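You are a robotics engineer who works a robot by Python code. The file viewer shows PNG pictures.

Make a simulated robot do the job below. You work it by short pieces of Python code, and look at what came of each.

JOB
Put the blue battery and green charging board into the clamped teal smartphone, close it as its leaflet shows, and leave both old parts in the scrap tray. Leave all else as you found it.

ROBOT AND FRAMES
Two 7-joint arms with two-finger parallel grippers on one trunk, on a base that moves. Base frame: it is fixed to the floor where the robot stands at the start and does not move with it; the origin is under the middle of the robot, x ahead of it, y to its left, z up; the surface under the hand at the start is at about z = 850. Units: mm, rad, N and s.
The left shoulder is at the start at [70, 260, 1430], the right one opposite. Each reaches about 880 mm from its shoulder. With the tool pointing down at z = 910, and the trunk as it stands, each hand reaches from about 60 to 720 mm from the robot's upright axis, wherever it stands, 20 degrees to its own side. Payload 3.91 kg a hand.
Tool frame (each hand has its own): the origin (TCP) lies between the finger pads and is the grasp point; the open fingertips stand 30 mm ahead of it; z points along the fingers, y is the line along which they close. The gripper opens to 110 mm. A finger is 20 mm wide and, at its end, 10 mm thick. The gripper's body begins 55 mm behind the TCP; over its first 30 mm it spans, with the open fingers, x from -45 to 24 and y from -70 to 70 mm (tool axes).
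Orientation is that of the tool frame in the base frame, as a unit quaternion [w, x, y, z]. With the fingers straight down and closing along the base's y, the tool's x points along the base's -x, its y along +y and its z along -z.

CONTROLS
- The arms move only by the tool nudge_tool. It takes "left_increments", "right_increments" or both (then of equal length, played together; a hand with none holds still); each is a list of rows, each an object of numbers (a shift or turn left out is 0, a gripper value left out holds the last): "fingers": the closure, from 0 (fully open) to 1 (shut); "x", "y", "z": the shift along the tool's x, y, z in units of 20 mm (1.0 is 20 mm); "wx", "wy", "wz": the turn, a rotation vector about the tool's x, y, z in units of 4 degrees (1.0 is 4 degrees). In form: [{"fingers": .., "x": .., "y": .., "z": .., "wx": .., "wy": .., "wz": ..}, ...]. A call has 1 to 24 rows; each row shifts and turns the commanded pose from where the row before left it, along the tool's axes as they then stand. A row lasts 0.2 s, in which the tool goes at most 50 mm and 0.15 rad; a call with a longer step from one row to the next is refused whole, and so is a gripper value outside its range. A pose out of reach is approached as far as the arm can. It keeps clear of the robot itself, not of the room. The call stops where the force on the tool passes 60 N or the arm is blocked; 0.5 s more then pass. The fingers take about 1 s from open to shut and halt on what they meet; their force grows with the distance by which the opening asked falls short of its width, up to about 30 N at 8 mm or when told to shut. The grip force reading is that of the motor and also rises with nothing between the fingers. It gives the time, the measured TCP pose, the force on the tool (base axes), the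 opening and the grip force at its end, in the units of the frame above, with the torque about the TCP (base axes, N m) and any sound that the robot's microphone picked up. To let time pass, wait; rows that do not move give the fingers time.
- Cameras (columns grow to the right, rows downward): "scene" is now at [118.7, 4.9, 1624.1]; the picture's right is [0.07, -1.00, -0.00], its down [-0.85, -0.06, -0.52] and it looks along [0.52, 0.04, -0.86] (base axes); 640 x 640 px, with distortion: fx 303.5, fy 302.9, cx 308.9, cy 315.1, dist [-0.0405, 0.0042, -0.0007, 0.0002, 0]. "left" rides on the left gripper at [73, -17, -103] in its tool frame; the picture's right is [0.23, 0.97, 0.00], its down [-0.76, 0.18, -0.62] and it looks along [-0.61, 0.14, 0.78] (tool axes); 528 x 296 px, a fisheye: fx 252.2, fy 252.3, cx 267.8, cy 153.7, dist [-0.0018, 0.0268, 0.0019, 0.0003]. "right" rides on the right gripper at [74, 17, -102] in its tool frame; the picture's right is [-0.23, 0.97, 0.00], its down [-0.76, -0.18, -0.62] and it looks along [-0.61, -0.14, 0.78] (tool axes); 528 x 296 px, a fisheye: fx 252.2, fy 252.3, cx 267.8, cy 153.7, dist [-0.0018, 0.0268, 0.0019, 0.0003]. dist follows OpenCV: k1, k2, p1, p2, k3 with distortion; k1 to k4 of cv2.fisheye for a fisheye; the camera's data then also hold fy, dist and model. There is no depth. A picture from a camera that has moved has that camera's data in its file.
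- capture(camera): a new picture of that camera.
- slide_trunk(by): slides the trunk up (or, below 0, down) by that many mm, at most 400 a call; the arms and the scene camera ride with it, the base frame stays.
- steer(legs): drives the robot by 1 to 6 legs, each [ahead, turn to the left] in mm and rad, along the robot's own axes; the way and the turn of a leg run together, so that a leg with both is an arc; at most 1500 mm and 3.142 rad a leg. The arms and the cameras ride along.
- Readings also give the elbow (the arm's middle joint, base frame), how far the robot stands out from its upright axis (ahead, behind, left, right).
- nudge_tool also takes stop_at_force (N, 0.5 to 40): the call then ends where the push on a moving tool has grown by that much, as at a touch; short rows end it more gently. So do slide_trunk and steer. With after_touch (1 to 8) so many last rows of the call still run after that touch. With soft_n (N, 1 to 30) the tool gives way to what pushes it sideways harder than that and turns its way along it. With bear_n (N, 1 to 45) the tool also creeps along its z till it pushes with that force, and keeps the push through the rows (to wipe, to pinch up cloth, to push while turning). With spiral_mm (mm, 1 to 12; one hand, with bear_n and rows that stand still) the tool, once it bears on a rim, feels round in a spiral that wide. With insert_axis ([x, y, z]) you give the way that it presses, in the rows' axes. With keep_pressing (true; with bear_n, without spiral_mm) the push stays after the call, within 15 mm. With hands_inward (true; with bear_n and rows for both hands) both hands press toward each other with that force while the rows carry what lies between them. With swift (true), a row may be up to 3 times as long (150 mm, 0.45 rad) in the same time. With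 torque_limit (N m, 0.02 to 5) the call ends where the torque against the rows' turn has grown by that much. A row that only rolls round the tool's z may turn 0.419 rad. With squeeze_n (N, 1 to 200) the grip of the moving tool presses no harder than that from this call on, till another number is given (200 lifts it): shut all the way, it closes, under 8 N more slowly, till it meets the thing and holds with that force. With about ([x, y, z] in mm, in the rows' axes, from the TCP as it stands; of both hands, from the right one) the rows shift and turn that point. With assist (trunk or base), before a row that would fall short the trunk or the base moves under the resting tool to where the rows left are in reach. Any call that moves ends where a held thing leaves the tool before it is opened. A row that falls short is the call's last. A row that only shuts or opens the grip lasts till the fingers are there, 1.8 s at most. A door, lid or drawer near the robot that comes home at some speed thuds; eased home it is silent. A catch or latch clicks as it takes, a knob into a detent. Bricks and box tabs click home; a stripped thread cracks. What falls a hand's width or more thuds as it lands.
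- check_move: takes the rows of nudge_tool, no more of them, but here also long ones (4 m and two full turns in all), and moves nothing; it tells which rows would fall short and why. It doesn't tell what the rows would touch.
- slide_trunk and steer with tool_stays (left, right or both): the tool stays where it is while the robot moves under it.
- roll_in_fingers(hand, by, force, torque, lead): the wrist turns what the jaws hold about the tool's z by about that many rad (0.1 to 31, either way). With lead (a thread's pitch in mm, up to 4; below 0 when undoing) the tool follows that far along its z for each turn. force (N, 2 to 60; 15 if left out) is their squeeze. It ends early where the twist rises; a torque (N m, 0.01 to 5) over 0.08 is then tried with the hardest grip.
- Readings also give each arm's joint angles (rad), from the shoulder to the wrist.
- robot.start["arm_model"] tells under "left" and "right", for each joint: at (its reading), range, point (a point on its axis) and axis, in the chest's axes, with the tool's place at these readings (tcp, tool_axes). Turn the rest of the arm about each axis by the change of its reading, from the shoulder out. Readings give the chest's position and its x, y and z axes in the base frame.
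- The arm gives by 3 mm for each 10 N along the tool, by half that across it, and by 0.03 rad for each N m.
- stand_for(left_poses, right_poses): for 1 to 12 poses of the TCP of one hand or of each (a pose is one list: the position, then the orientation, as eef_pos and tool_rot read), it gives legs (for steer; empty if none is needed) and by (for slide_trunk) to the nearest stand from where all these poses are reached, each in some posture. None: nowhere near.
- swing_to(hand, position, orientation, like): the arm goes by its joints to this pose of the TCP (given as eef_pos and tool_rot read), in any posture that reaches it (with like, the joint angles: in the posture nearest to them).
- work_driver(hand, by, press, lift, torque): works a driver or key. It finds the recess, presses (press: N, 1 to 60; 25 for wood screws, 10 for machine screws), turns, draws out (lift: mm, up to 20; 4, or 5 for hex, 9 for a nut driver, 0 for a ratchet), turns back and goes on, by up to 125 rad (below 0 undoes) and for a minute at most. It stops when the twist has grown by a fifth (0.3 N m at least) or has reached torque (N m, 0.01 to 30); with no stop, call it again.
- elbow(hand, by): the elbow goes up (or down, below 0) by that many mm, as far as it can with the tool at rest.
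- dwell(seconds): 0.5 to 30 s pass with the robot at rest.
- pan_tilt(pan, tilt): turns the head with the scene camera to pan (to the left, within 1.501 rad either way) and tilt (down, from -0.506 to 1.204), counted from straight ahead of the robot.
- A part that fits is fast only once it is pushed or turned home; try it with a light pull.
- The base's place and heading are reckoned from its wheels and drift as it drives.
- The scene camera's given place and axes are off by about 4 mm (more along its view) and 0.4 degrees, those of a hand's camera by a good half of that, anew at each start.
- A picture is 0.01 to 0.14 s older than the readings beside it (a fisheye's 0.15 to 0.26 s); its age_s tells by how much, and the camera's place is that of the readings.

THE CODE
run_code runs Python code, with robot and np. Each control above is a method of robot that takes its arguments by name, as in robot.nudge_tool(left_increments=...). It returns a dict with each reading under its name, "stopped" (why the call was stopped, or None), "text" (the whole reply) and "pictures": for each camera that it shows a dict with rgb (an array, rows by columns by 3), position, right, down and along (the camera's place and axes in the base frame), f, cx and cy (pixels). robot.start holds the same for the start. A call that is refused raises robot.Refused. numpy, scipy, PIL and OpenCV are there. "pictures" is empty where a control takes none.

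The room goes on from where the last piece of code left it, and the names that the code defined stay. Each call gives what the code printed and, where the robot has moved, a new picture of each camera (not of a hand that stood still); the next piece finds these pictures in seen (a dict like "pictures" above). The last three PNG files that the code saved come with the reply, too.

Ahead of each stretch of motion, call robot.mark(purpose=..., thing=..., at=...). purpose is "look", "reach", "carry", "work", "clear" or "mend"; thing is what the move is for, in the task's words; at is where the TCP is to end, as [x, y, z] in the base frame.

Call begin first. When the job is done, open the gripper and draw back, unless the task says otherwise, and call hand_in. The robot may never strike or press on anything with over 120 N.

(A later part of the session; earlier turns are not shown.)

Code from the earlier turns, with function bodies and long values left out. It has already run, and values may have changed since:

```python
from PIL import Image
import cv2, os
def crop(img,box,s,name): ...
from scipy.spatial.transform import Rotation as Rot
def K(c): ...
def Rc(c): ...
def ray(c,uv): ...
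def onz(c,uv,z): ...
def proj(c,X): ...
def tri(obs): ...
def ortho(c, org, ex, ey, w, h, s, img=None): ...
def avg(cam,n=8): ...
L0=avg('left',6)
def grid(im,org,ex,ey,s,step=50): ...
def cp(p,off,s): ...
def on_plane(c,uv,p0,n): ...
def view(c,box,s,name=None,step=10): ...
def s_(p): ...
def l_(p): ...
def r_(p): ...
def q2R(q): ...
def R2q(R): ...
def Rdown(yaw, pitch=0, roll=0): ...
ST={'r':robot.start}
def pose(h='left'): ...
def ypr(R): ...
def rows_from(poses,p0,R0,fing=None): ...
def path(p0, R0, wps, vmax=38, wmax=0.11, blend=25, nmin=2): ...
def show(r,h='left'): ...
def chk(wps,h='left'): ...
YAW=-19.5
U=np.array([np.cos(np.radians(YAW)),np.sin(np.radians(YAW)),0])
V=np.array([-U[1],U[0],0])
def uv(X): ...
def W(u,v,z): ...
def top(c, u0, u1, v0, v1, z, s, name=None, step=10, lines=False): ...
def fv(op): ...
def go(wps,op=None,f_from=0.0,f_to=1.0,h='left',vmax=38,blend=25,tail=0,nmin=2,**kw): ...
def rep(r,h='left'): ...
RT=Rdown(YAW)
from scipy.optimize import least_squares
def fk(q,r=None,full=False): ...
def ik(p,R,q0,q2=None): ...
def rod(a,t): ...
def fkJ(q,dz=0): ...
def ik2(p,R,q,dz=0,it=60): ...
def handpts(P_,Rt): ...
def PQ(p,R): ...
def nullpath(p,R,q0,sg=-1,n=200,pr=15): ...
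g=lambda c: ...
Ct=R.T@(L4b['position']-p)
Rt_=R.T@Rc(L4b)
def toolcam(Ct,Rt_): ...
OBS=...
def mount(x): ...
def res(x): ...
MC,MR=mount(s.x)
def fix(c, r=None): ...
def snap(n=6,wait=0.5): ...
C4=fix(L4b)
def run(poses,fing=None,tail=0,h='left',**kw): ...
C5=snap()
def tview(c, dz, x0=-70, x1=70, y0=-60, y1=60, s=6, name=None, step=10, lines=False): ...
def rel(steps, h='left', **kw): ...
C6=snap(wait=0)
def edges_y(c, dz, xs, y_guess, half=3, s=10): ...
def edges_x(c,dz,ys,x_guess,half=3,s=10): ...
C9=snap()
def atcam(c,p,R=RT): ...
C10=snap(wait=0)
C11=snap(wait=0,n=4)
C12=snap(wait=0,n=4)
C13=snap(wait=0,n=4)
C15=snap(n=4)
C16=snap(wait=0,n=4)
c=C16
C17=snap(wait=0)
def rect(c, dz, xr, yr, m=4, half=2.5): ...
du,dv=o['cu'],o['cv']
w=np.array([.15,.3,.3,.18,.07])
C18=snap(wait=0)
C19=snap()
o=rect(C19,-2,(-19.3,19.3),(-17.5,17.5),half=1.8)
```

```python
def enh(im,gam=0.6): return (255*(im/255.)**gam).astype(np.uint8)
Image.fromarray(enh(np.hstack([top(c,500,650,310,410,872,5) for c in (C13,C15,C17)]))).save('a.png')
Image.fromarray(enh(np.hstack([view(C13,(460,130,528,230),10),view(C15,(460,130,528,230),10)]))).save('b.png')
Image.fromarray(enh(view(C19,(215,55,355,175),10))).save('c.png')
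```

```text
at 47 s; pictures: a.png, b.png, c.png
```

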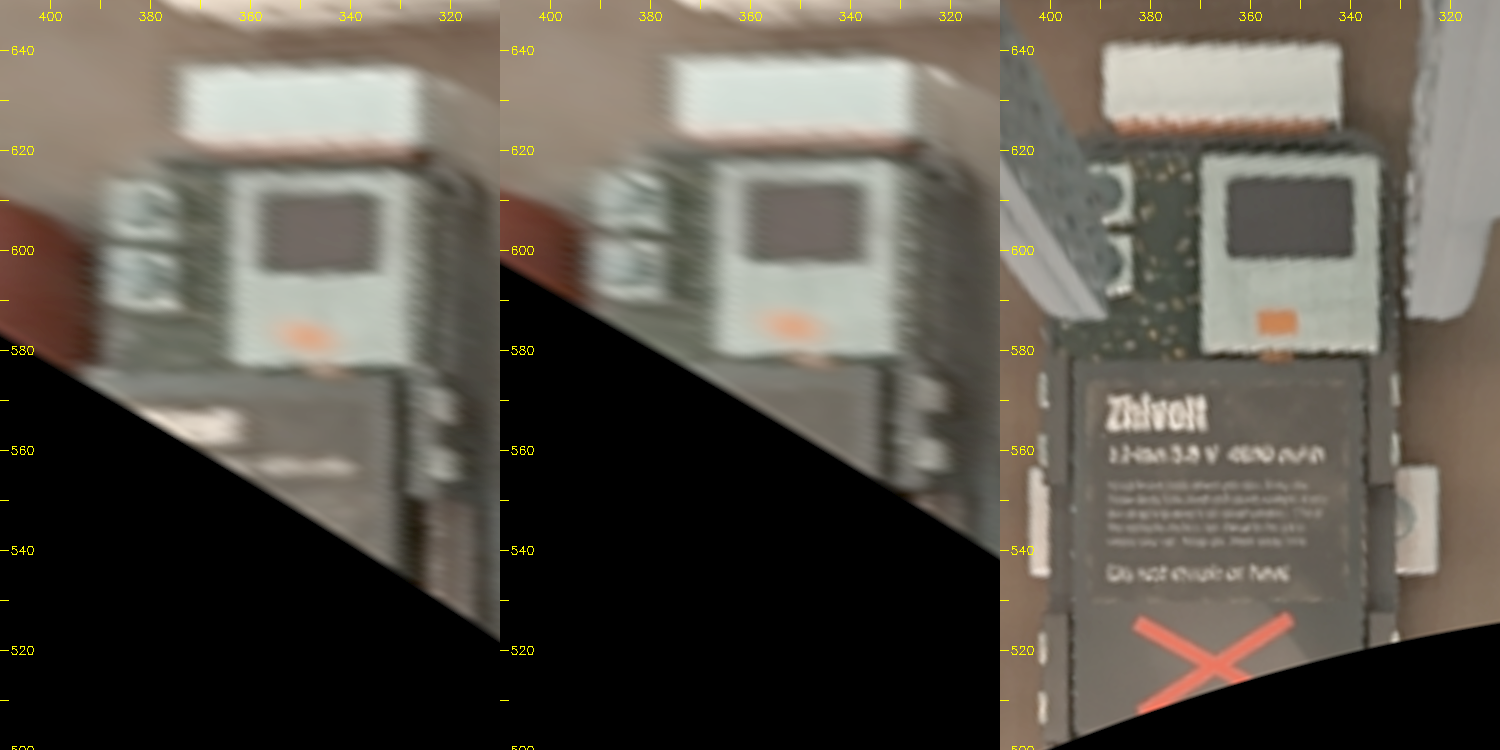

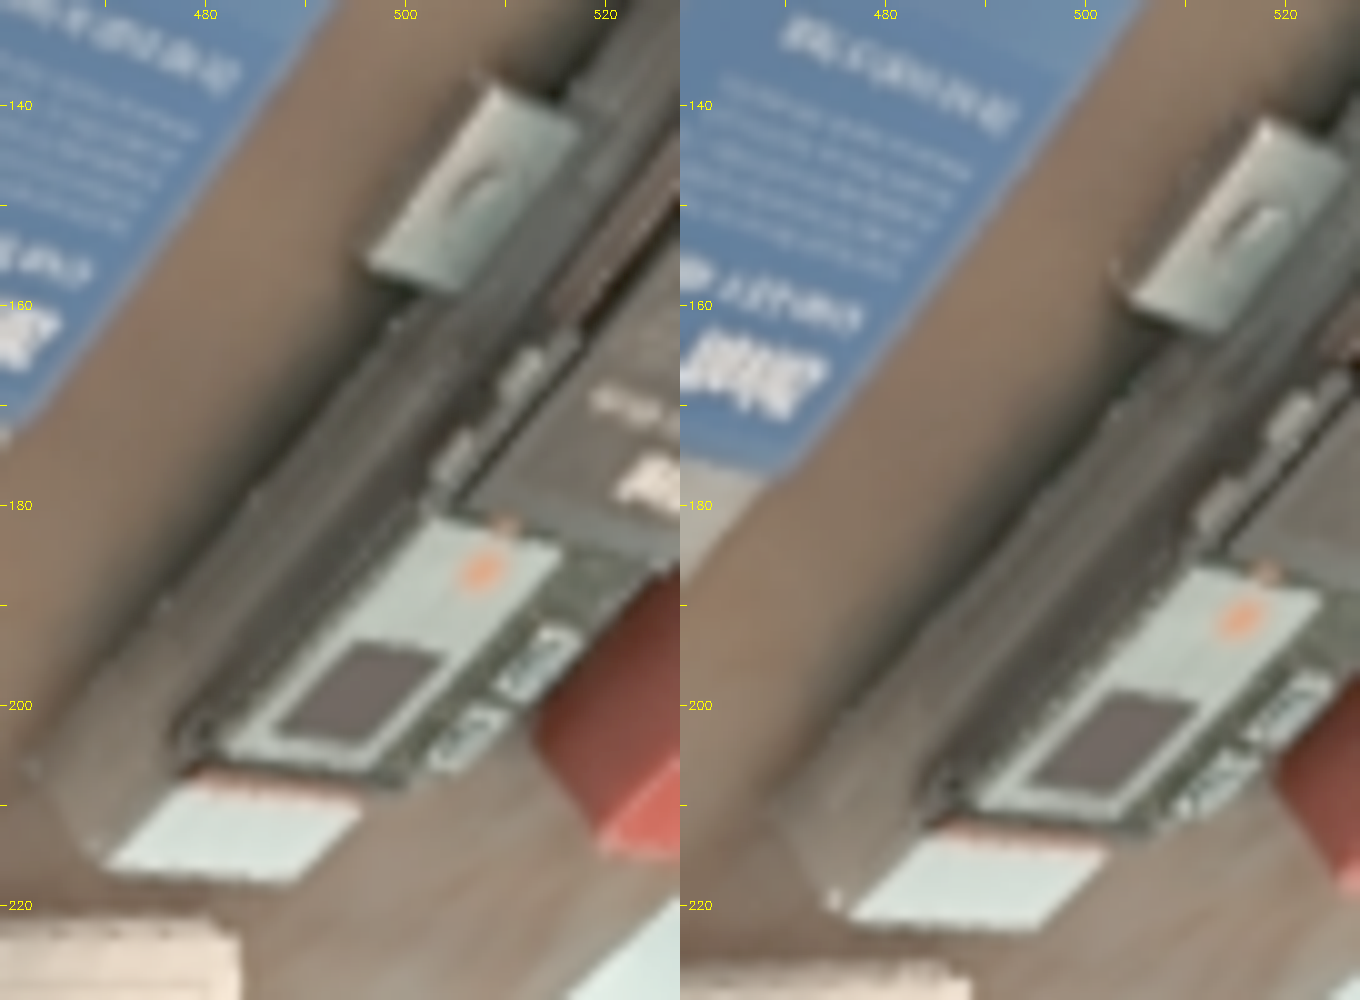

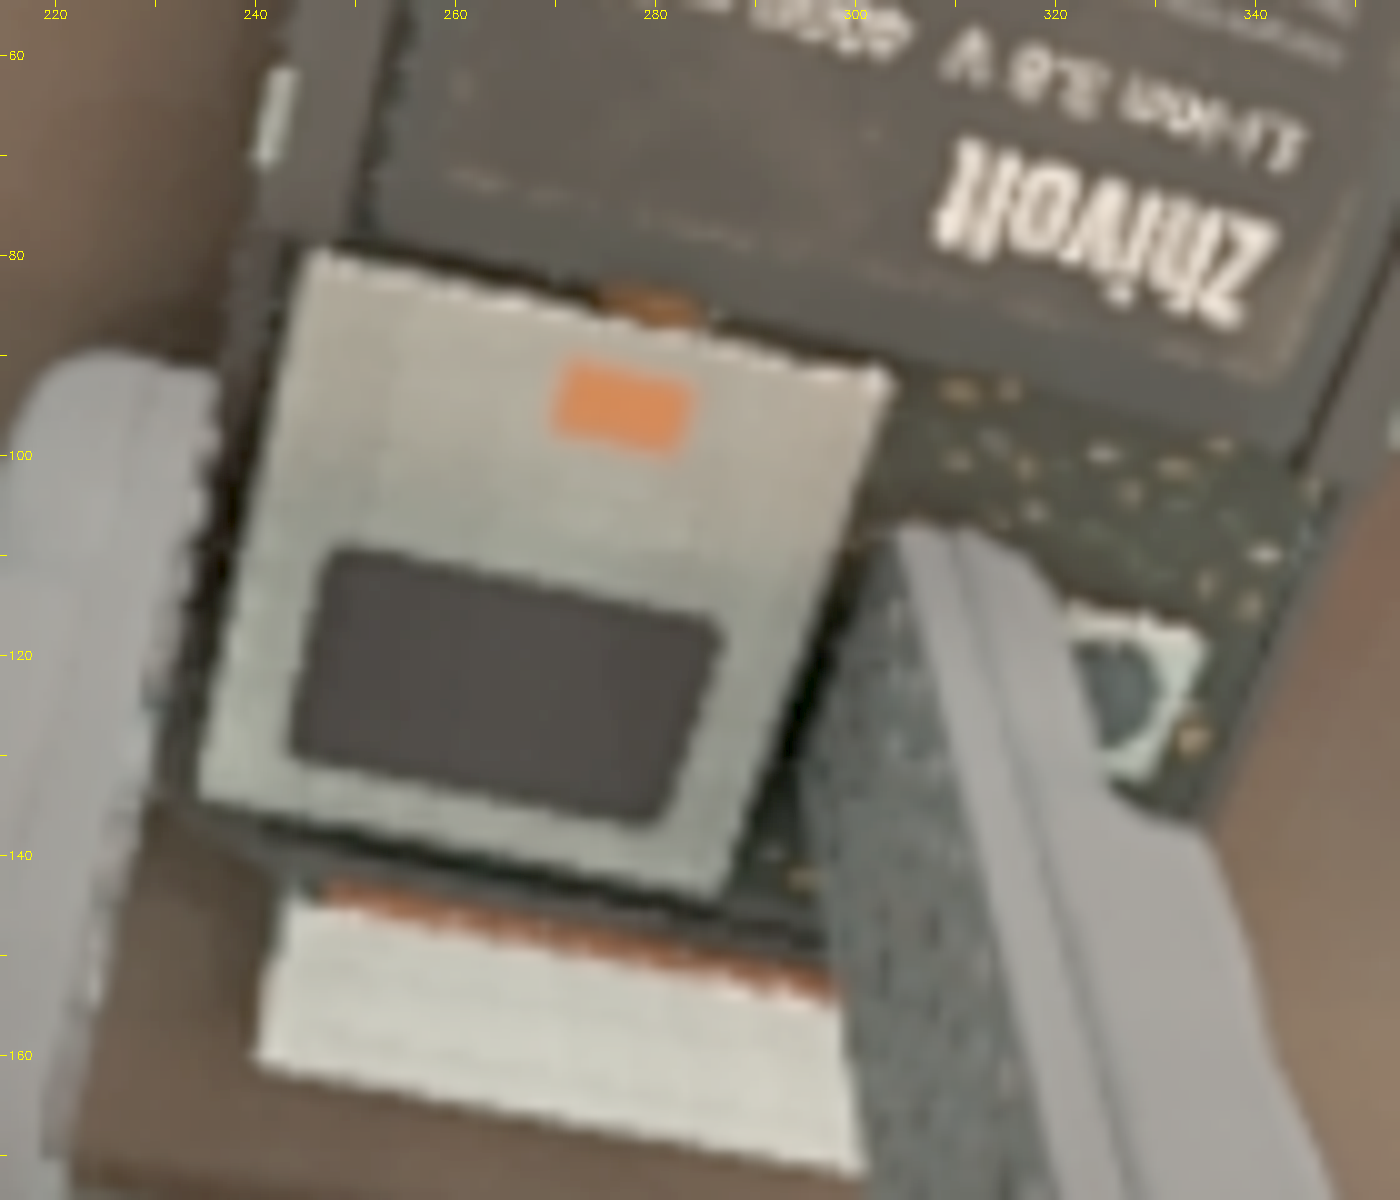

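```python
VW=dict(L0=fix(L0),C4=C4,C5=C5,C6=C6,C9=C9,C10=C10,C11=C11,C12=C12,C13=C13,C15=C15,C16=C16,C17=C17,C18=C18,C19=C19)
for c in VW.values(): c['g']=np.sqrt(c['rgb'].astype(np.float32)/255)
def patch(c,X,hu,hv,s=4):
    return ortho(c,W(X[0]+hu,X[1]+hv,X[2]),-V,-U,2*hv,2*hu,s,img=c['g'])
def ppm(c,X):
    p=proj(c,[W(*X),W(X[0]+1,X[1],X[2]),W(X[0],X[1]+1,X[2])]);return np.linalg.svd(p[1:]-p[0])[1][-1]
def hp(a,s): return a-cv2.GaussianBlur(a,(0,0),s)
def match(cr,c,X,hu,hv,sr=7,s=4,Xc=None):
    # where the patch round X (as view cr shows it) lies in view c
    Xc=X if Xc is None else Xc
    cs=proj(c,[W(Xc[0]+a*hu,Xc[1]+b*hv,Xc[2]) for a in(-1,1) for b in (-1,1)])
    if (cs<2).any() or (cs[:,0]>525).any() or (cs[:,1]>293).any(): return None
    pr,pc=ppm(cr,X),ppm(c,Xc);pm=min(pr,pc)
    sg=lambda p:np.sqrt(max((0.8/pm)**2-(0.8/p)**2,0)+0.1)*s
    a=hp(cv2.GaussianBlur(patch(cr,X,hu+6,hv+6,s),(0,0),sg(pr)),3*s)[6*s:-6*s,6*s:-6*s];b=hp(cv2.GaussianBlur(patch(c,Xc,hu+sr+6,hv+sr+6,s),(0,0),sg(pc)),3*s)[6*s:-6*s,6*s:-6*s]
    m=cv2.matchTemplate(b,a,cv2.TM_CCOEFF_NORMED);i,j=np.unravel_index(m.argmax(),m.shape)
    if i in(0,m.shape[0]-1) or j in (0,m.shape[1]-1): return None
    f=lambda a,b,c:0.5*(a-c)/(a-2*b+c)
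    di=(i+f(m[i-1,j],m[i,j],m[i+1,j]))/s-sr;dj=(j+f(m[i,j-1],m[i,j],m[i,j+1]))/s-sr
    return proj(c,W(Xc[0]-di,Xc[1]-dj,Xc[2]))[0],float(m[i,j])
Image.fromarray(enh(top(C17,480,680,110,310,849,5),0.8)).save('a.png')
Image.fromarray(enh(top(C15,440,680,100,320,849,5),0.8)).save('b.png')
Image.fromarray(enh(top(C4,480,680,110,310,849,5),0.8)).save('c.png')
```

```text
at 47 s; pictures: a.png, b.png, c.png
```

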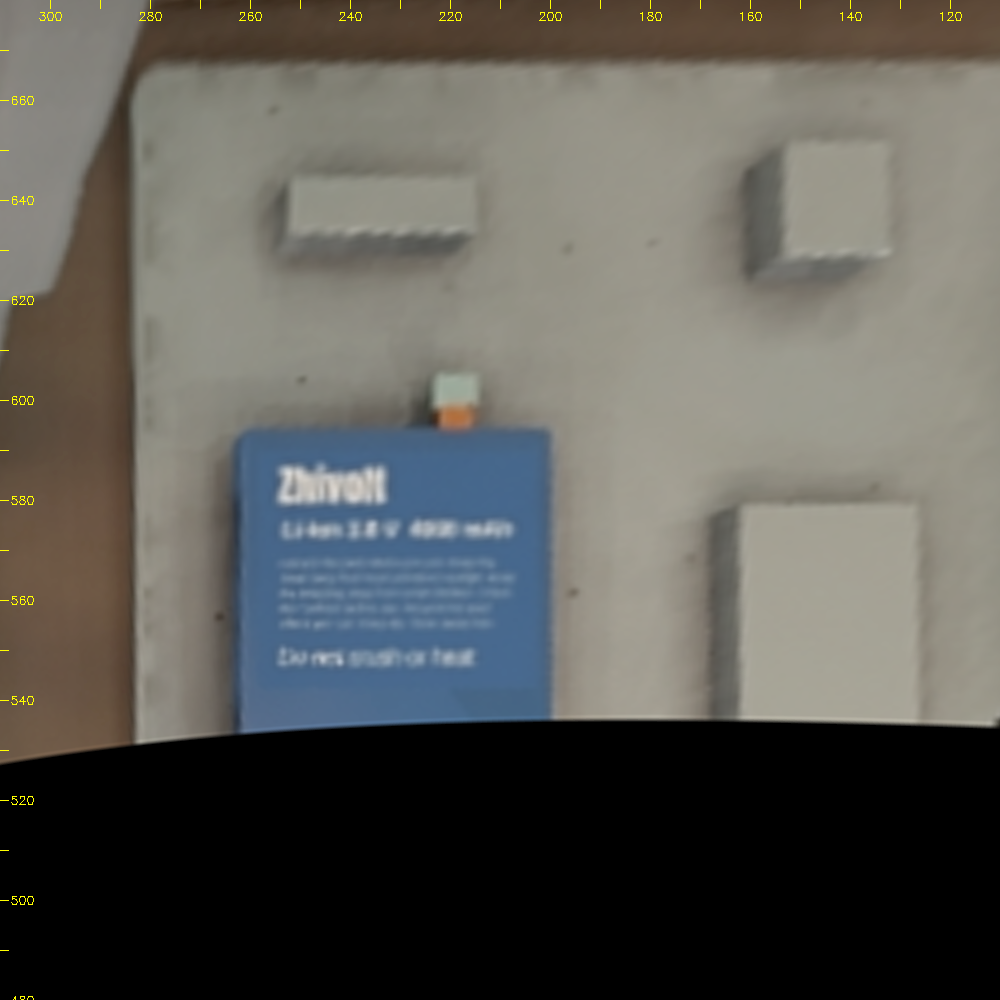

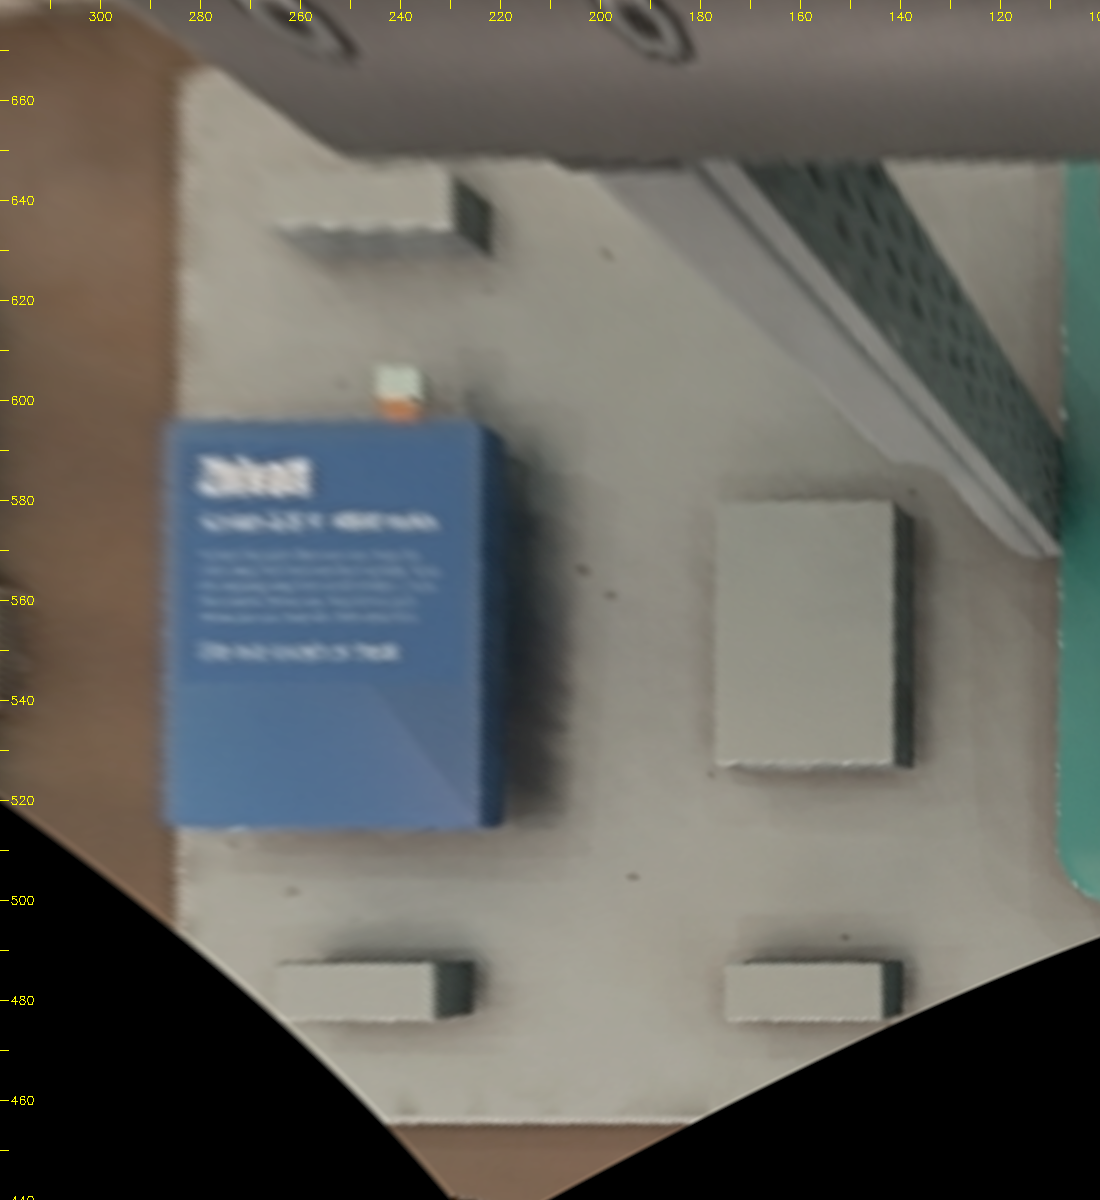

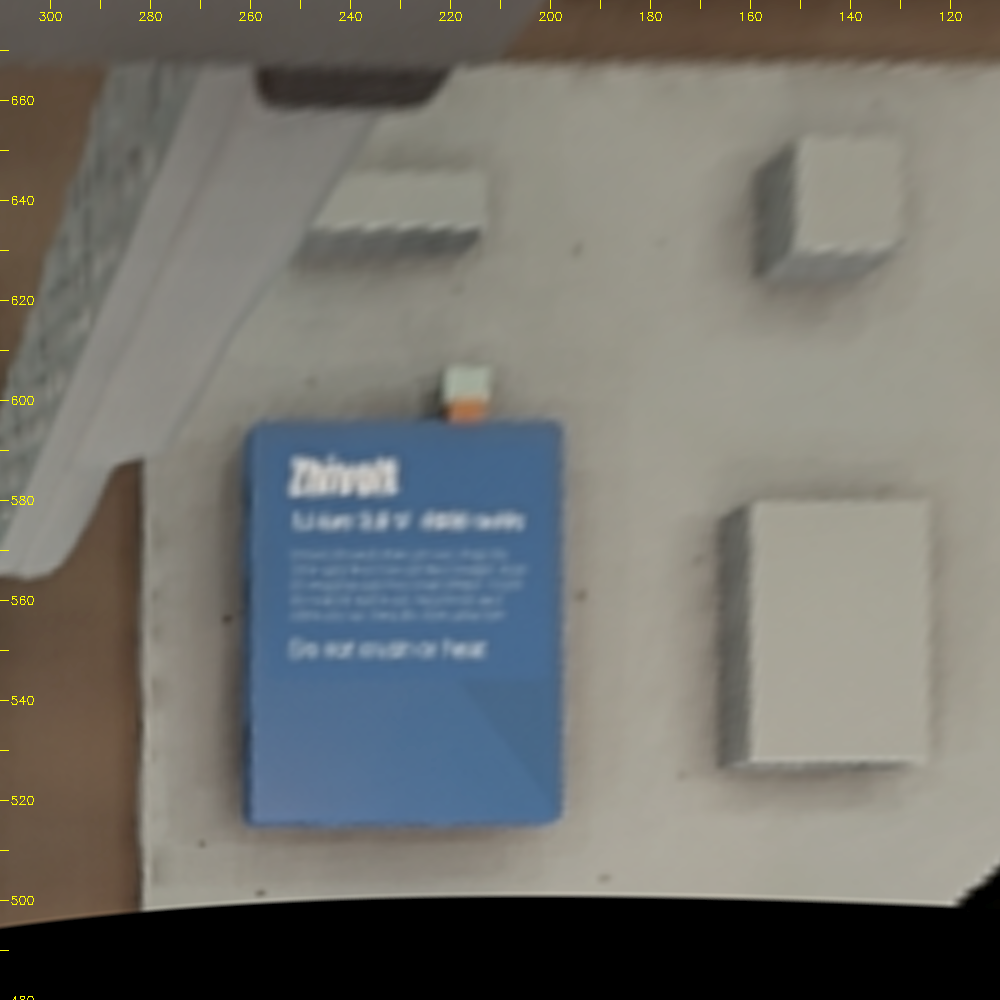

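```python
FE={}
def addf(n,ref,u,v,z0,zg,hu,hv,views=None):
    c=VW[ref];px=proj(c,W(u,v,z0))[0];FE[n]=dict(ref=ref,px=px,X=uv(onz(c,px,zg)[0]),hu=hu,hv=hv,views=views,zg=zg,obs={ref:px})
for i,(u,v) in enumerate([(561,194),(630,194.5),(556.3,264.7),(501.5,258),(504.4,189.2),(511.2,269.7)]): addf('m%d'%i,'C4',u,v,849,850.5,2.5,2.5)
for i,(u,v) in enumerate([(658,255.5),(631.5,179.5),(604,249.7)]): addf('mb%d'%i,'C17',u,v,849,850.5,2.5,2.5)
addf('mcorner','C17',665,281.5,849,850.5,6,6)
for i,(u,v) in enumerate([(492.5,151),(566,203.5)]): addf('mc%d'%i,'C15',u,v,849,850.5,2.5,2.5)
addf('nb_logo','C4',585,241,849,861,6,13);addf('nb_mah','C4',575,216,849,861,5,13);addf('nb_crush','C4',550,232,849,861,5,22)
addf('nb_plug','C4',603,216.5,849,860,5,5)
cov=['L0','C4','C5','C6'];cov2=['C9','C10','C11']
addf('cov_logo','C4',499.5,365,877,877,5,16,cov);addf('cov_cam','C4',590,387,877,877,6,9,cov)
addf('cov_logo2','C10',499.5,365,877,877,5,16,cov2)
opn=['C13','C15','C16','C17','C18','C19']
addf('ob_logo','C17',567.5,378.5,872,872,5,12,opn);addf('ob_mah','C17',559,355,872,872,4,12,opn);addf('ob_crush','C17',535.5,370,872,872,4,20,opn)
addf('sh_patch','C17',606.5,352,872,872,10,14.5,opn);addf('sh_or','C17',585.5,354.5,872,872,4,6,opn)
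addf('pcb','C17',583.5,378,872,869,3.5,5,opn[3:])
addf('clipR','C17',566,331,872,871,10,2.5,opn);addf('clipL','C17',566,401.5,872,871,10,2.5,opn[3:])
addf('jawL','C17',640,388,872,867,4,4);addf('jawR','C17',640,343,872,867,4,4,['L0','C4','C17','C18','C19'])
addf('earR','C17',556,323.5,872,853,3,3)
def domatch(views=None,names=None,thr=0.75,sr=5):
    for n,f in FE.items():
        if names and n not in names: continue
        for k,c in VW.items():
            if k==f['ref'] or (f['views'] and k not in f['views']) or (views and k not in views): continue
            Xr=uv(onz(VW[f['ref']],f['px'],f['X'][2])[0])
            m=match(VW[f['ref']],c,Xr,f['hu'],f['hv'],sr=sr)
            if m and m[1]>thr: f['obs'][k]=m[0]
            else: f['obs'].pop(k,None)
for k,c in VW.items(): c.setdefault('p0',c['p'].copy());c.setdefault('R0',c['R'].copy())
from scipy.sparse import lil_matrix
def BA(verbose=True):
    ks=list(VW);fs=[n for n in FE if len(FE[n]['obs'])>1];nv=len(ks)
    x0=np.r_[np.zeros(6*nv+6),np.concatenate([FE[n]['X'] for n in fs])]
    ob={k:[(j,FE[n]['obs'][k]) for j,n in enumerate(fs) if k in FE[n]['obs']] for k in ks}
    def cams(x):
        mc=MC0+x[6*nv:6*nv+3];mr=Rot.from_rotvec(x[6*nv+3:6*nv+6]/300).as_matrix()@MR0;out=[]
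        for i,k in enumerate(ks):
            c=VW[k];R=Rot.from_rotvec(x[6*i+3:6*i+6]/300).as_matrix()@c['R0'];p=c['p0']+x[6*i:6*i+3]
            d={a:c[a] for a in('f','fy','cx','cy','dist','model')};d['position']=p+R@mc;d['right'],d['down'],d['along']=(R@mr).T;d['p']=p;d['R']=R;out.append(d)
        return out,mc,mr
    B=np.array([U,V,[0,0,1]])
    def res(x,split=False):
        cs,mc,mr=cams(x);X=x[6*nv+6:].reshape(-1,3)@B;e=[];pr=[]
        for i,k in enumerate(ks):
            if ob[k]: e.append((proj(cs[i],X[[j for j,_ in ob[k]]])-np.array([p for _,p in ob[k]])).ravel()/0.2)
            s=4 if k=='L0' else 1
            pr.append(x[6*i:6*i+3]/(0.8*s));pr.append(x[6*i+3:6*i+6]/(1.0*s))
        t=toolcam(mc,mr)
        for op,pts in OBS:
            h=op/2;pr.append((proj(t,[(9.5,-h,30),(-9.5,-h,30),(9.5,h,30),(-9.5,h,30)])-pts).ravel()/0.4)
        pr.append((mc-Ct)/2.5);pr.append(Rot.from_matrix(mr@Rt_.T).as_rotvec()/0.004)
        pr.append((x[6*nv+8::3]-[FE[n]['zg'] for n in fs])/10)
        e=np.concatenate(e)
        if split: return e*0.2
        return np.r_[np.sign(e)*np.sqrt(8*np.log1p(e*e/8)),np.concatenate(pr)]
    s=least_squares(res,x0,max_nfev=25);cs,mc,mr=cams(s.x)
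    for k,d in zip(ks,cs): VW[k].update(d)
    e=res(s.x,True).reshape(-1,2);i=0;err={}
    for k in ks:
        for j,_ in ob[k]: err.setdefault(fs[j],{})[k]=np.linalg.norm(e[i]);i+=1
    for j,n in enumerate(fs): FE[n]['X']=s.x[6*nv+6+3*j:6*nv+9+3*j]
    if verbose:
        print('mount',mc,np.degrees(Rot.from_matrix(mr@MR0.T).as_rotvec()).round(2).tolist(),'median px',np.median(np.linalg.norm(e,axis=1)))
        for k in ks: print(k,uv(VW[k]['p']),np.round(ypr(VW[k]['R'])-[YAW,0,0],2).tolist(),len(ob[k]),'d',uv(VW[k]['p']-VW[k]['p0']))
        for n in fs: print(n,FE[n]['X'],len(FE[n]['obs']),{k:round(float(v),1) for k,v in err[n].items() if v>0.6})
    return mc,mr,err
MC0,MR0=MC.copy(),MR.copy()
import time;t0=time.time()
domatch();mc,mr,err=BA(False);domatch(sr=2);mc,mr,err=BA();print(time.time()-t0)
```

```text
mount [  73.8  -17.3 -105.1] [-0.21, 0.01, -0.04] median px 0.09803987499957964
L0 [472.7 398.9 995.8] [19.8, -0.15, 0.16] 15 d [-1.6  2.8  1.9]
C4 [548.3 367.8 934.5] [-0.19, -0.09, 0.31] 17 d [ 0.   0.7 -0. ]
C5 [546.5 365.5 907.6] [0.18, -0.29, -0.03] 12 d [ 0.1 -0.7 -1.1]
C6 [546.2 365.9 904. ] [0.14, 0.2, 0.01] 12 d [-1.  -0.5  0.7]
C9 [547.2 365.8 915.4] [0.16, 0.2, -0.01] 13 d [0.2 0.2 0.1]
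C10 [547.1 365.2 902. ] [0.13, 0.27, 0.04] 11 d [ 0.5 -0.4 -0.8]
C11 [546.3 365.1 899.8] [0.15, 0.11, 0.07] 10 d [-0.   1.1  0.2]
C12 [547.2 365.4 907.5] [0.24, 0.2, -0.0] 10 d [-0.3  0.   0.8]
C13 [567.6  63.2 902.4] [-0.34, 0.15, 0.01] 13 d [1.  0.7 1. ]
C15 [572.3  64.3 890.5] [-0.27, 0.18, -0.08] 13 d [-0.3 -0.2 -0.1]
C16 [572.5  64.9 890.3] [-0.27, 0.15, -0.09] 14 d [-0.1 -0.3  0. ]
C17 [582.3 354.7 928.7] [0.13, 0.02, -0.15] 22 d [-0.8 -0.6 -0.3]
C18 [597.3 349.8 906.9] [0.13, 0.05, -0.15] 20 d [ 0.9 -0.7  0.2]
C19 [597.  351.  902.8] [0.14, 0.04, -0.13] 19 d [-0.1  0.5 -0.6]
m0 [560.  196.6 850.5] 12 {}
m1 [627.9 197.5 850.3] 14 {}
m2 [555.1 266.6 850.9] 11 {}
m3 [501.5 258.2 847.3] 2 {}
m4 [504.7 186.3 843.9] 2 {}
m5 [511.2 270.5 848.5] 8 {}
mb0 [653.9 256.8 852.2] 4 {}
mb1 [629.3 180.8 850.3] 11 {}
mb2 [602.  249.9 850.3] 14 {}
mcorner [661.7 281.7 851.1] 6 {}
mc0 [492.2 148.8 851.4] 3 {}
mc1 [565.  201.9 850.4] 3 {}
nb_logo [577.  249.6 861.8] 14 {}
nb_mah [567.8 226.5 861.8] 14 {}
nb_crush [544.6 241.2 861.7] 12 {}
nb_plug [594.9 225.8 860.1] 14 {}
cov_logo [499.7 365.9 874.4] 4 {}
cov_cam [591.4 388.4 874.7] 4 {}
cov_logo2 [500.6 364.9 873.8] 3 {}
ob_logo [566.5 377.8 872.1] 3 {}
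ob_mah [558.  354.4 872. ] 3 {}
ob_crush [534.6 369.4 871.6] 3 {}
sh_patch [606.  351.4 871.3] 6 {}
sh_or [584.6 353.9 871.4] 6 {}
pcb [583.9 378.1 868.7] 2 {}
clipR [566.8 330.3 867. ] 3 {}
clipL [565.5 401.3 871. ] 3 {}
jawL [643.2 388.8 867.1] 6 {}
jawR [643.1 342.5 866.8] 5 {}
earR [560.5 321.2 852.9] 6 {}
24.0198655128479
at 47 s; pictures: none, as the robot has not moved
```

```python
MC,MR=mc.copy(),mr.copy();TC=toolcam(MC,MR)
r=rel([dict(op=37.4),dict(),dict(),dict(),dict(op=0),dict()],bear_n=2)
def reg(name,c):
    c['g']=np.sqrt(c['rgb'].astype(np.float32)/255);c['p0']=c['p'].copy();c['R0']=c['R'].copy();VW[name]=c;return c
def loc(c,names=None,sr=4,thr=0.75,verbose=True,it=2):
    # place a new picture in the fitted map
    if 'g' not in c: c['g']=np.sqrt(c['rgb'].astype(np.float32)/255);c['p0']=c['p'].copy();c['R0']=c['R'].copy()
    for k in range(it):
        ob=[]
        for n,f in FE.items():
            if (names and n not in names) or (not names and (f.get('gone') or len(f['obs'])<3)): continue
            Xr=uv(onz(VW[f['ref']],f['px'],f['X'][2])[0]);m=match(VW[f['ref']],c,Xr,f['hu'],f['hv'],sr=sr if k==0 else 2)
            if m and m[1]>thr: ob.append((n,W(*f['X']),m[0]))
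        def cm(x):
            d=dict(c);R=Rot.from_rotvec(x[3:]/300).as_matrix()@c['R0'];p=c['p0']+x[:3];d['position']=p+R@MC;d['right'],d['down'],d['along']=(R@MR).T;d['p']=p;d['R']=R;return d
        X=np.array([o[1] for o in ob]);px=np.array([o[2] for o in ob])
        def res(x):
            e=(proj(cm(x),X)-px).ravel()/0.2;return np.r_[np.sign(e)*np.sqrt(4*np.log1p(e*e/4)),x[:3]/0.9,x[3:]/0.9]
        s=least_squares(res,np.zeros(6));c.update(cm(s.x))
    e=np.linalg.norm(proj(c,X)-px,axis=1);c['ob']={o[0]:o[2] for o,ee in zip(ob,e) if ee<1}
    if verbose: print('loc',np.round(uv(c['p']),2).tolist(),np.round(ypr(c['R'])-[YAW,0,0],2).tolist(),'n',len(ob),'med %.2f'%np.median(e),{o[0]:round(float(ee),1) for o,ee in zip(ob,e) if ee>0.6})
    return c
for n in ('cov_logo','cov_cam','cov_logo2','m3','m4','clipR'): FE[n]['gone']=True
C20=loc(snap())
o=rect(C20,0,(-19.3,19.3),(-17.5,17.5),half=1.8)
tview(C20,0,-50,40,-45,55,11,'a.png')
```

```text
t 48.6 uvz [598.4 350.3 902.4] dyaw,pitch,roll [-0.08, 0.11, 0.02] Fuvz [0.1 0.4 0.1] Muvz [0.06, 0.0, 0.0] open 34.3 grip 30.1 stopped None
   | left_mean force: [0.52, 0.29, 1.66]
   | left joints allow a turn about the tool's z of: [5.585, -0.873]
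t 49.1 uvz [598.4 350.3 902.4] dyaw,pitch,roll [-0.08, 0.11, 0.02] Fuvz [-0.1  0.1  1. ] Muvz [0.08, -0.05, 0.01] open 34.3 grip 29.8 stopped None
   | left_mean force: [-0.25, -0.2, 0.65]
loc [597.28, 351.21, 901.86] [0.11, 0.11, 0.05] n 18 med 0.05 {}
{'l': 17.63, 'r': -17.5, 'f': 20.41, 'n': -18.33, 'cu': 1.04, 'cv': 0.07, 'L': 38.74, 'Wd': 35.13} [0.22, -2.56, -0.2, 0.09]
at 49 s; pictures: scene, left, a.png
```

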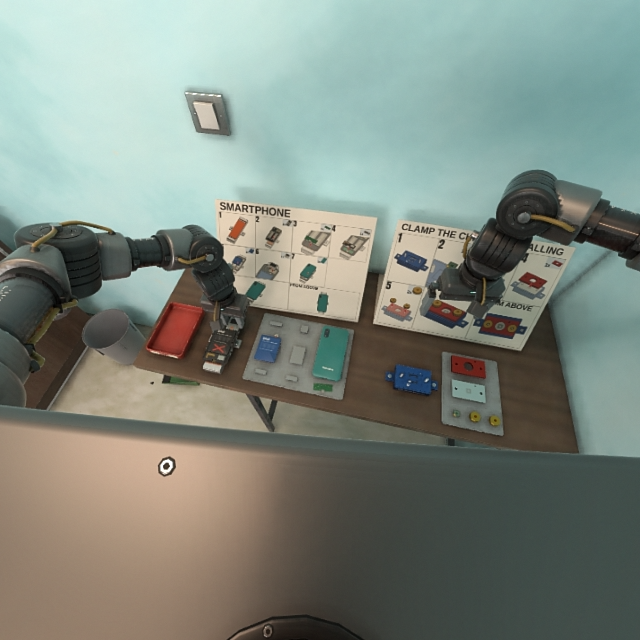

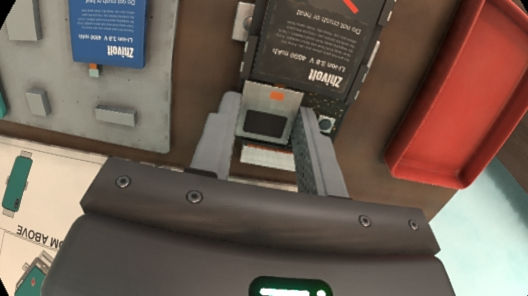

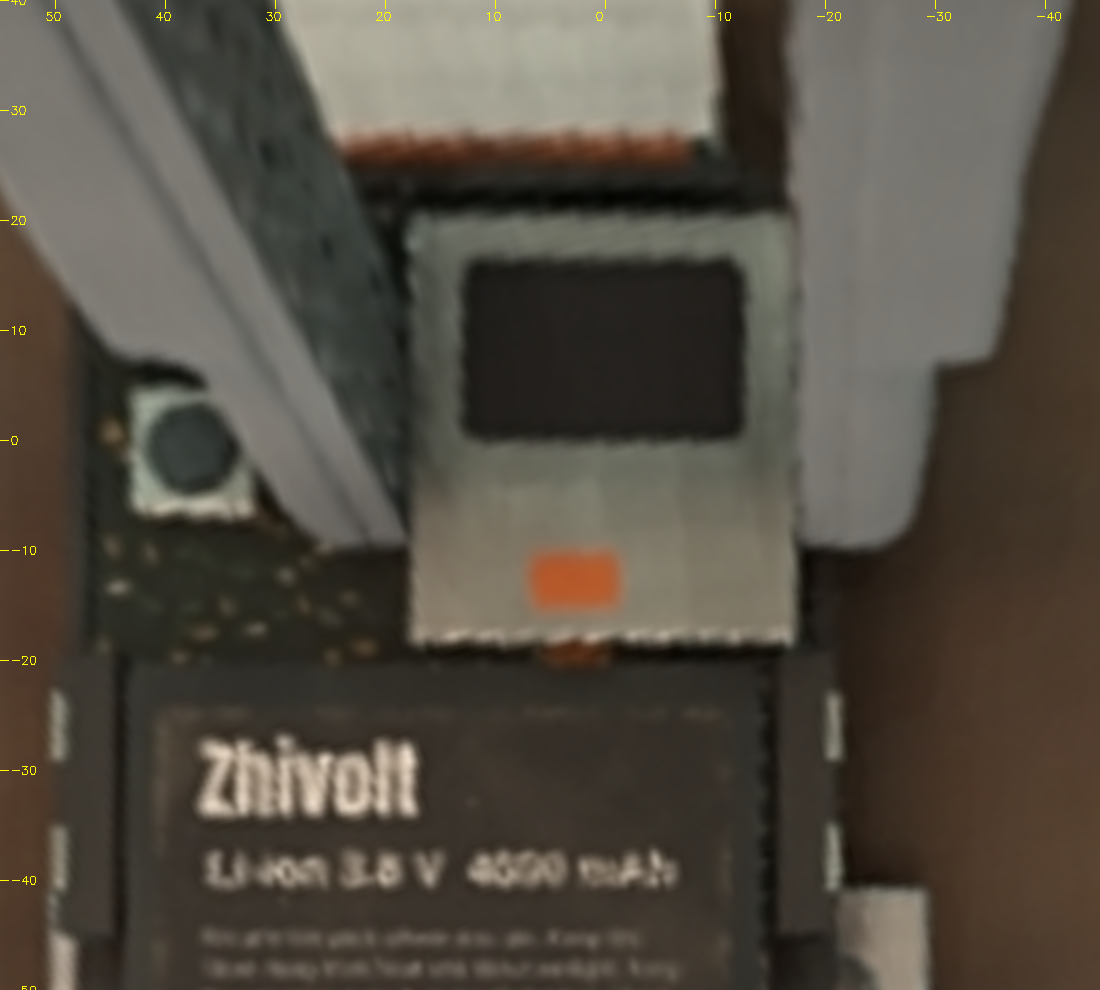

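```python
SH_HOME=C20
robot.mark(purpose='work',thing='shield plate: pull it off',at=W(597.3,351.2,912).tolist())
r=rel([dict(dz=0.8)]*5+[dict(dz=1.2)]*3+[dict(dz=2),dict(),dict(),dict()],stop_at_force=20)
for n in ('sh_patch','sh_or'): FE[n]['gone']=True
C21=loc(snap(wait=0))
o=rect(C21,0,(-18.3,20.3),(-17.5,17.5),half=1.8)
tview(C21,0,-50,40,-45,55,11,'a.png')
```

```text
t 51.7 uvz [597.6 348.8 911.7] dyaw,pitch,roll [-0.08, 0.13, -0.09] Fuvz [-0.4  0.3  0.4] Muvz [0.01, -0.04, 0.0] open 34.3 grip 30.0 stopped None
   | left_mean force: [0.1, -0.12, -0.32]
   | left joints allow a turn about the tool's z of: [5.585, -0.873]
   | heard: pop
loc [597.07, 350.98, 910.89] [0.12, 0.04, -0.06] n 16 med 0.09 {}
{'l': 17.64, 'r': -17.48, 'f': 20.88, 'n': -18.4, 'cu': 1.24, 'cv': 0.08, 'L': 39.28, 'Wd': 35.12} [0.33, -2.95, -5.85, -0.02]
at 52 s; pictures: scene, left, a.png
```

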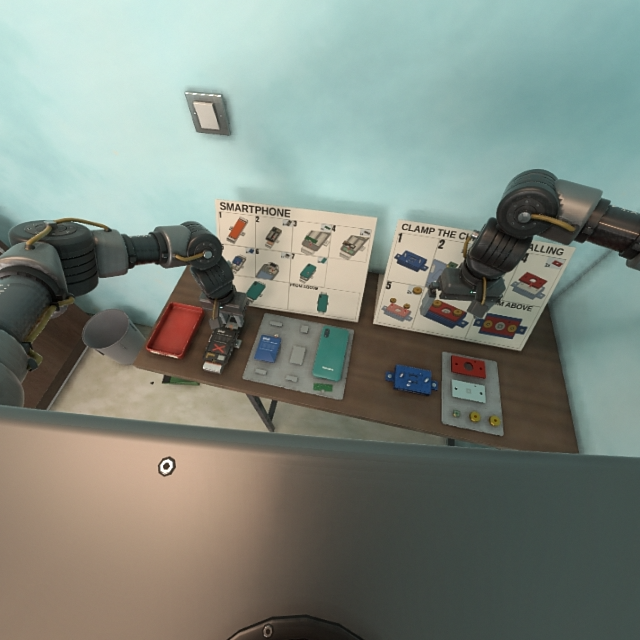

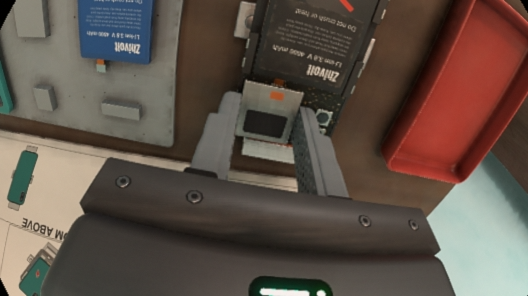

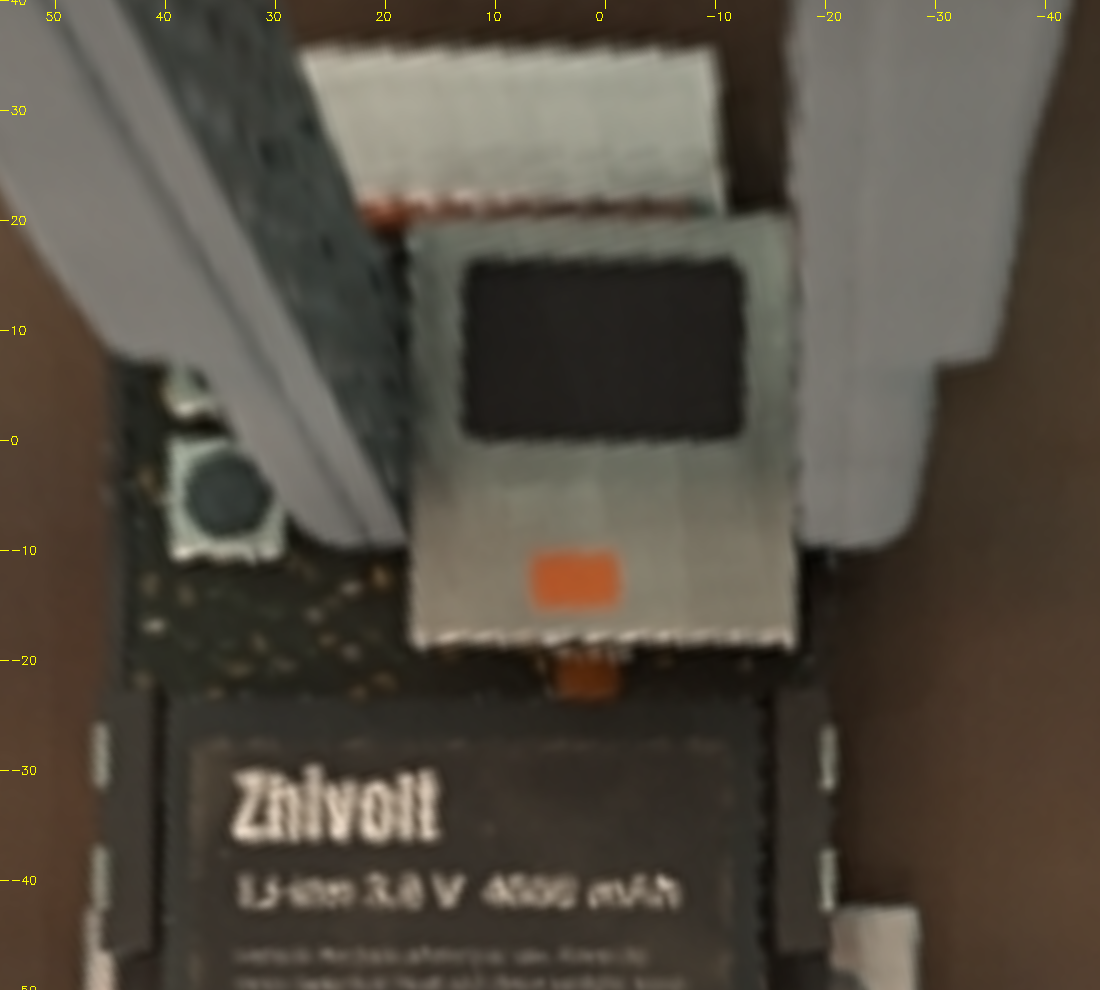

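```python
Image.fromarray(np.hstack([top(c,605,665,125,270,z,5.5) for c,z in ((C17,850.5),(C17,859))])).save('a.png')
Image.fromarray(np.vstack([top(c,465,500,125,270,z,9) for c,z in ((C15,850.5),(C15,858),(C13,858))])).save('b.png')
Image.fromarray(np.vstack([top(c,615,650,125,270,z,9) for c,z in ((C15,858),(C19,858),(C4,858))])).save('c.png')
```

```text
at 52 s; pictures: a.png, b.png, c.png
```

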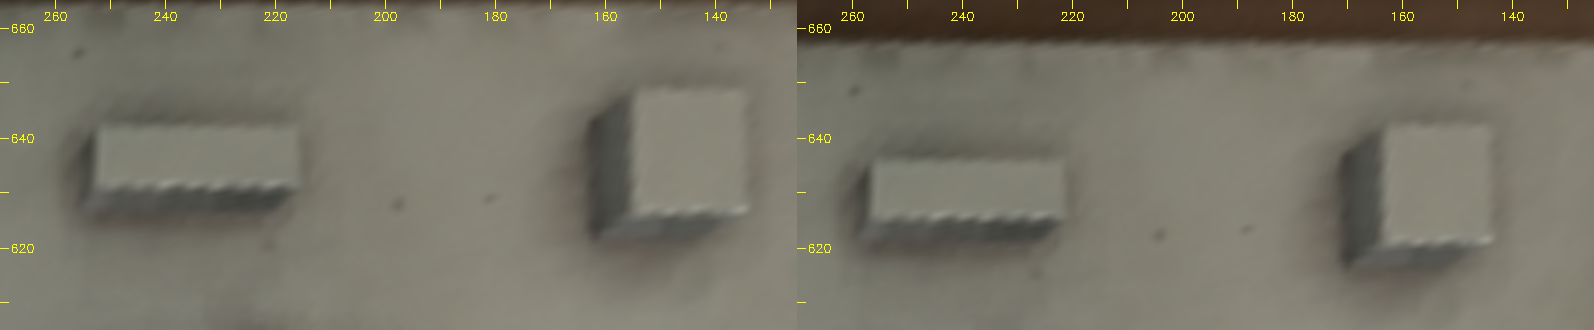

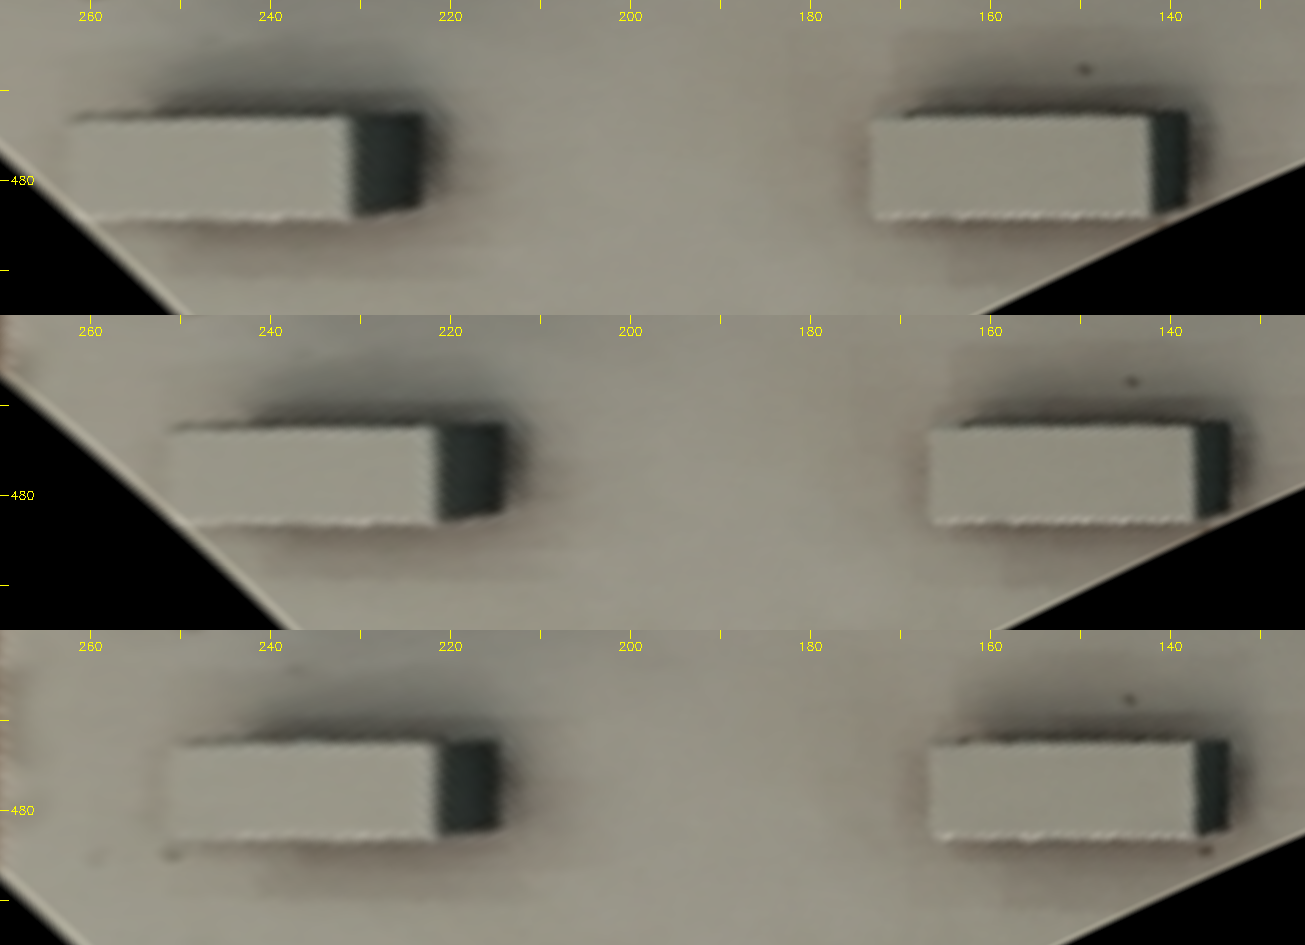

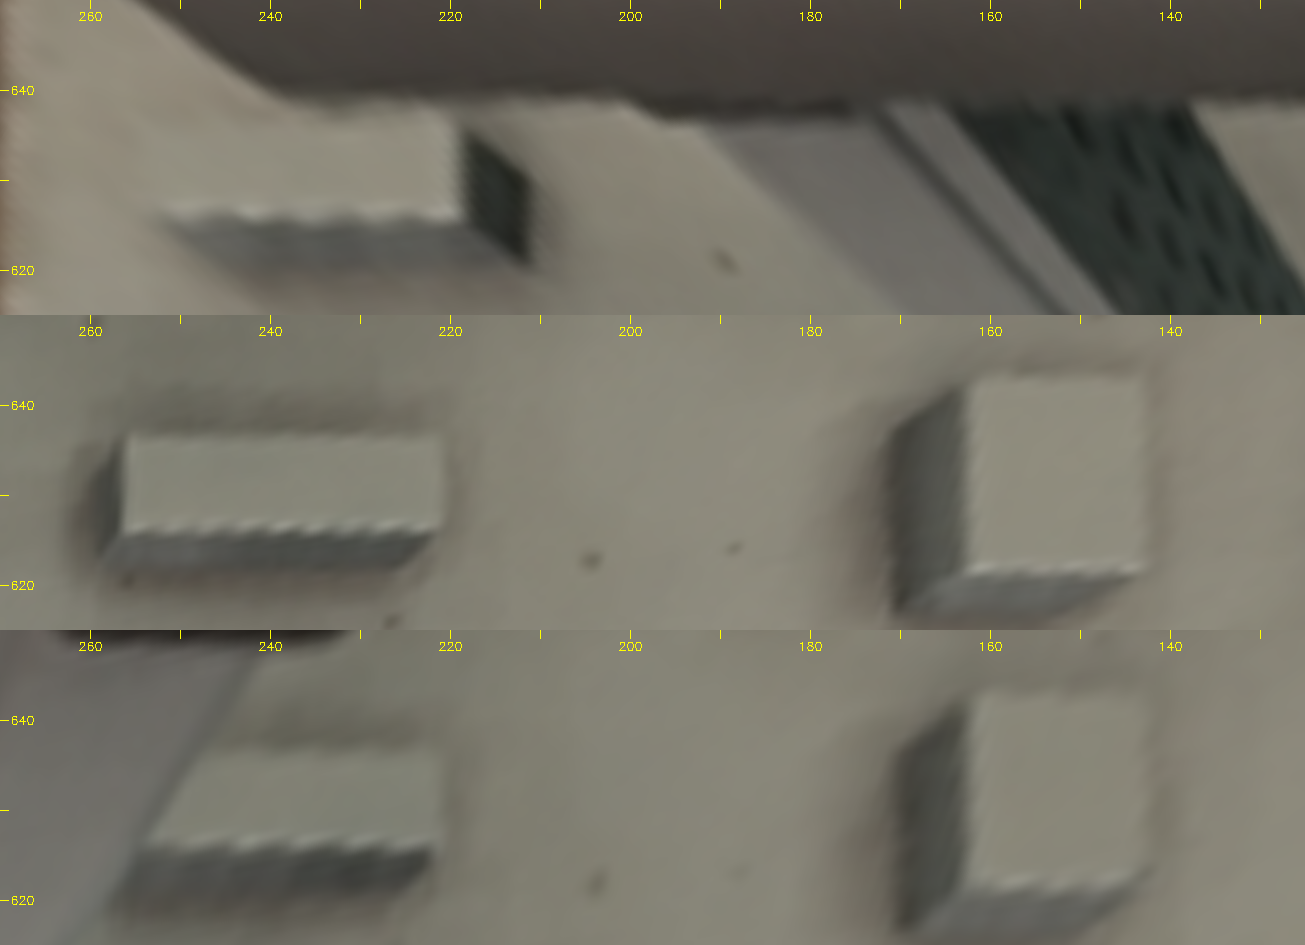

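```python
def setpose(c): ST['loc']=(ST['r']['time'],c['p'].copy(),c['R'].copy())
def pose(h='left'):
    r=ST['r']
    if h=='left' and 'loc' in ST and ST['loc'][0]==r['time']: return ST['loc'][1].copy(),ST['loc'][2].copy()
    return np.array(r[h+'_eef_pos'],float),q2R(r[h+'_tool_rot'])
setpose(C21)
wp=[(W(597,351,922),RT),(W(630,175,922),RT),(W(631,153,898),RT)]
chk(wp)
robot.mark(purpose='carry',thing='shield plate to its rest on the mat',at=W(631,153,891).tolist())
r=go(wp,tail=3,blend=15)
C22=loc(snap(wait=0),sr=6);setpose(C22)
top(C22,560,680,100,280,858.7,6,'a.png')
```

```text
every row is in reach
t 54.6 uvz [632.9 152.8 899.8] dyaw,pitch,roll [-0.08, 0.13, -0.09] Fuvz [ 0.9 -0.2  0.3] Muvz [-0.01, 0.01, 0.02] open 34.3 grip 30.5 stopped None
   | left_mean force: [-0.08, 0.19, -0.21]
   | left joints allow a turn about the tool's z of: [5.934, -2.443]
loc [631.17, 154.19, 897.46] [0.06, 0.23, -0.07] n 11 med 0.22 {'mcorner': 0.8}
at 55 s; pictures: scene, left, a.png
```

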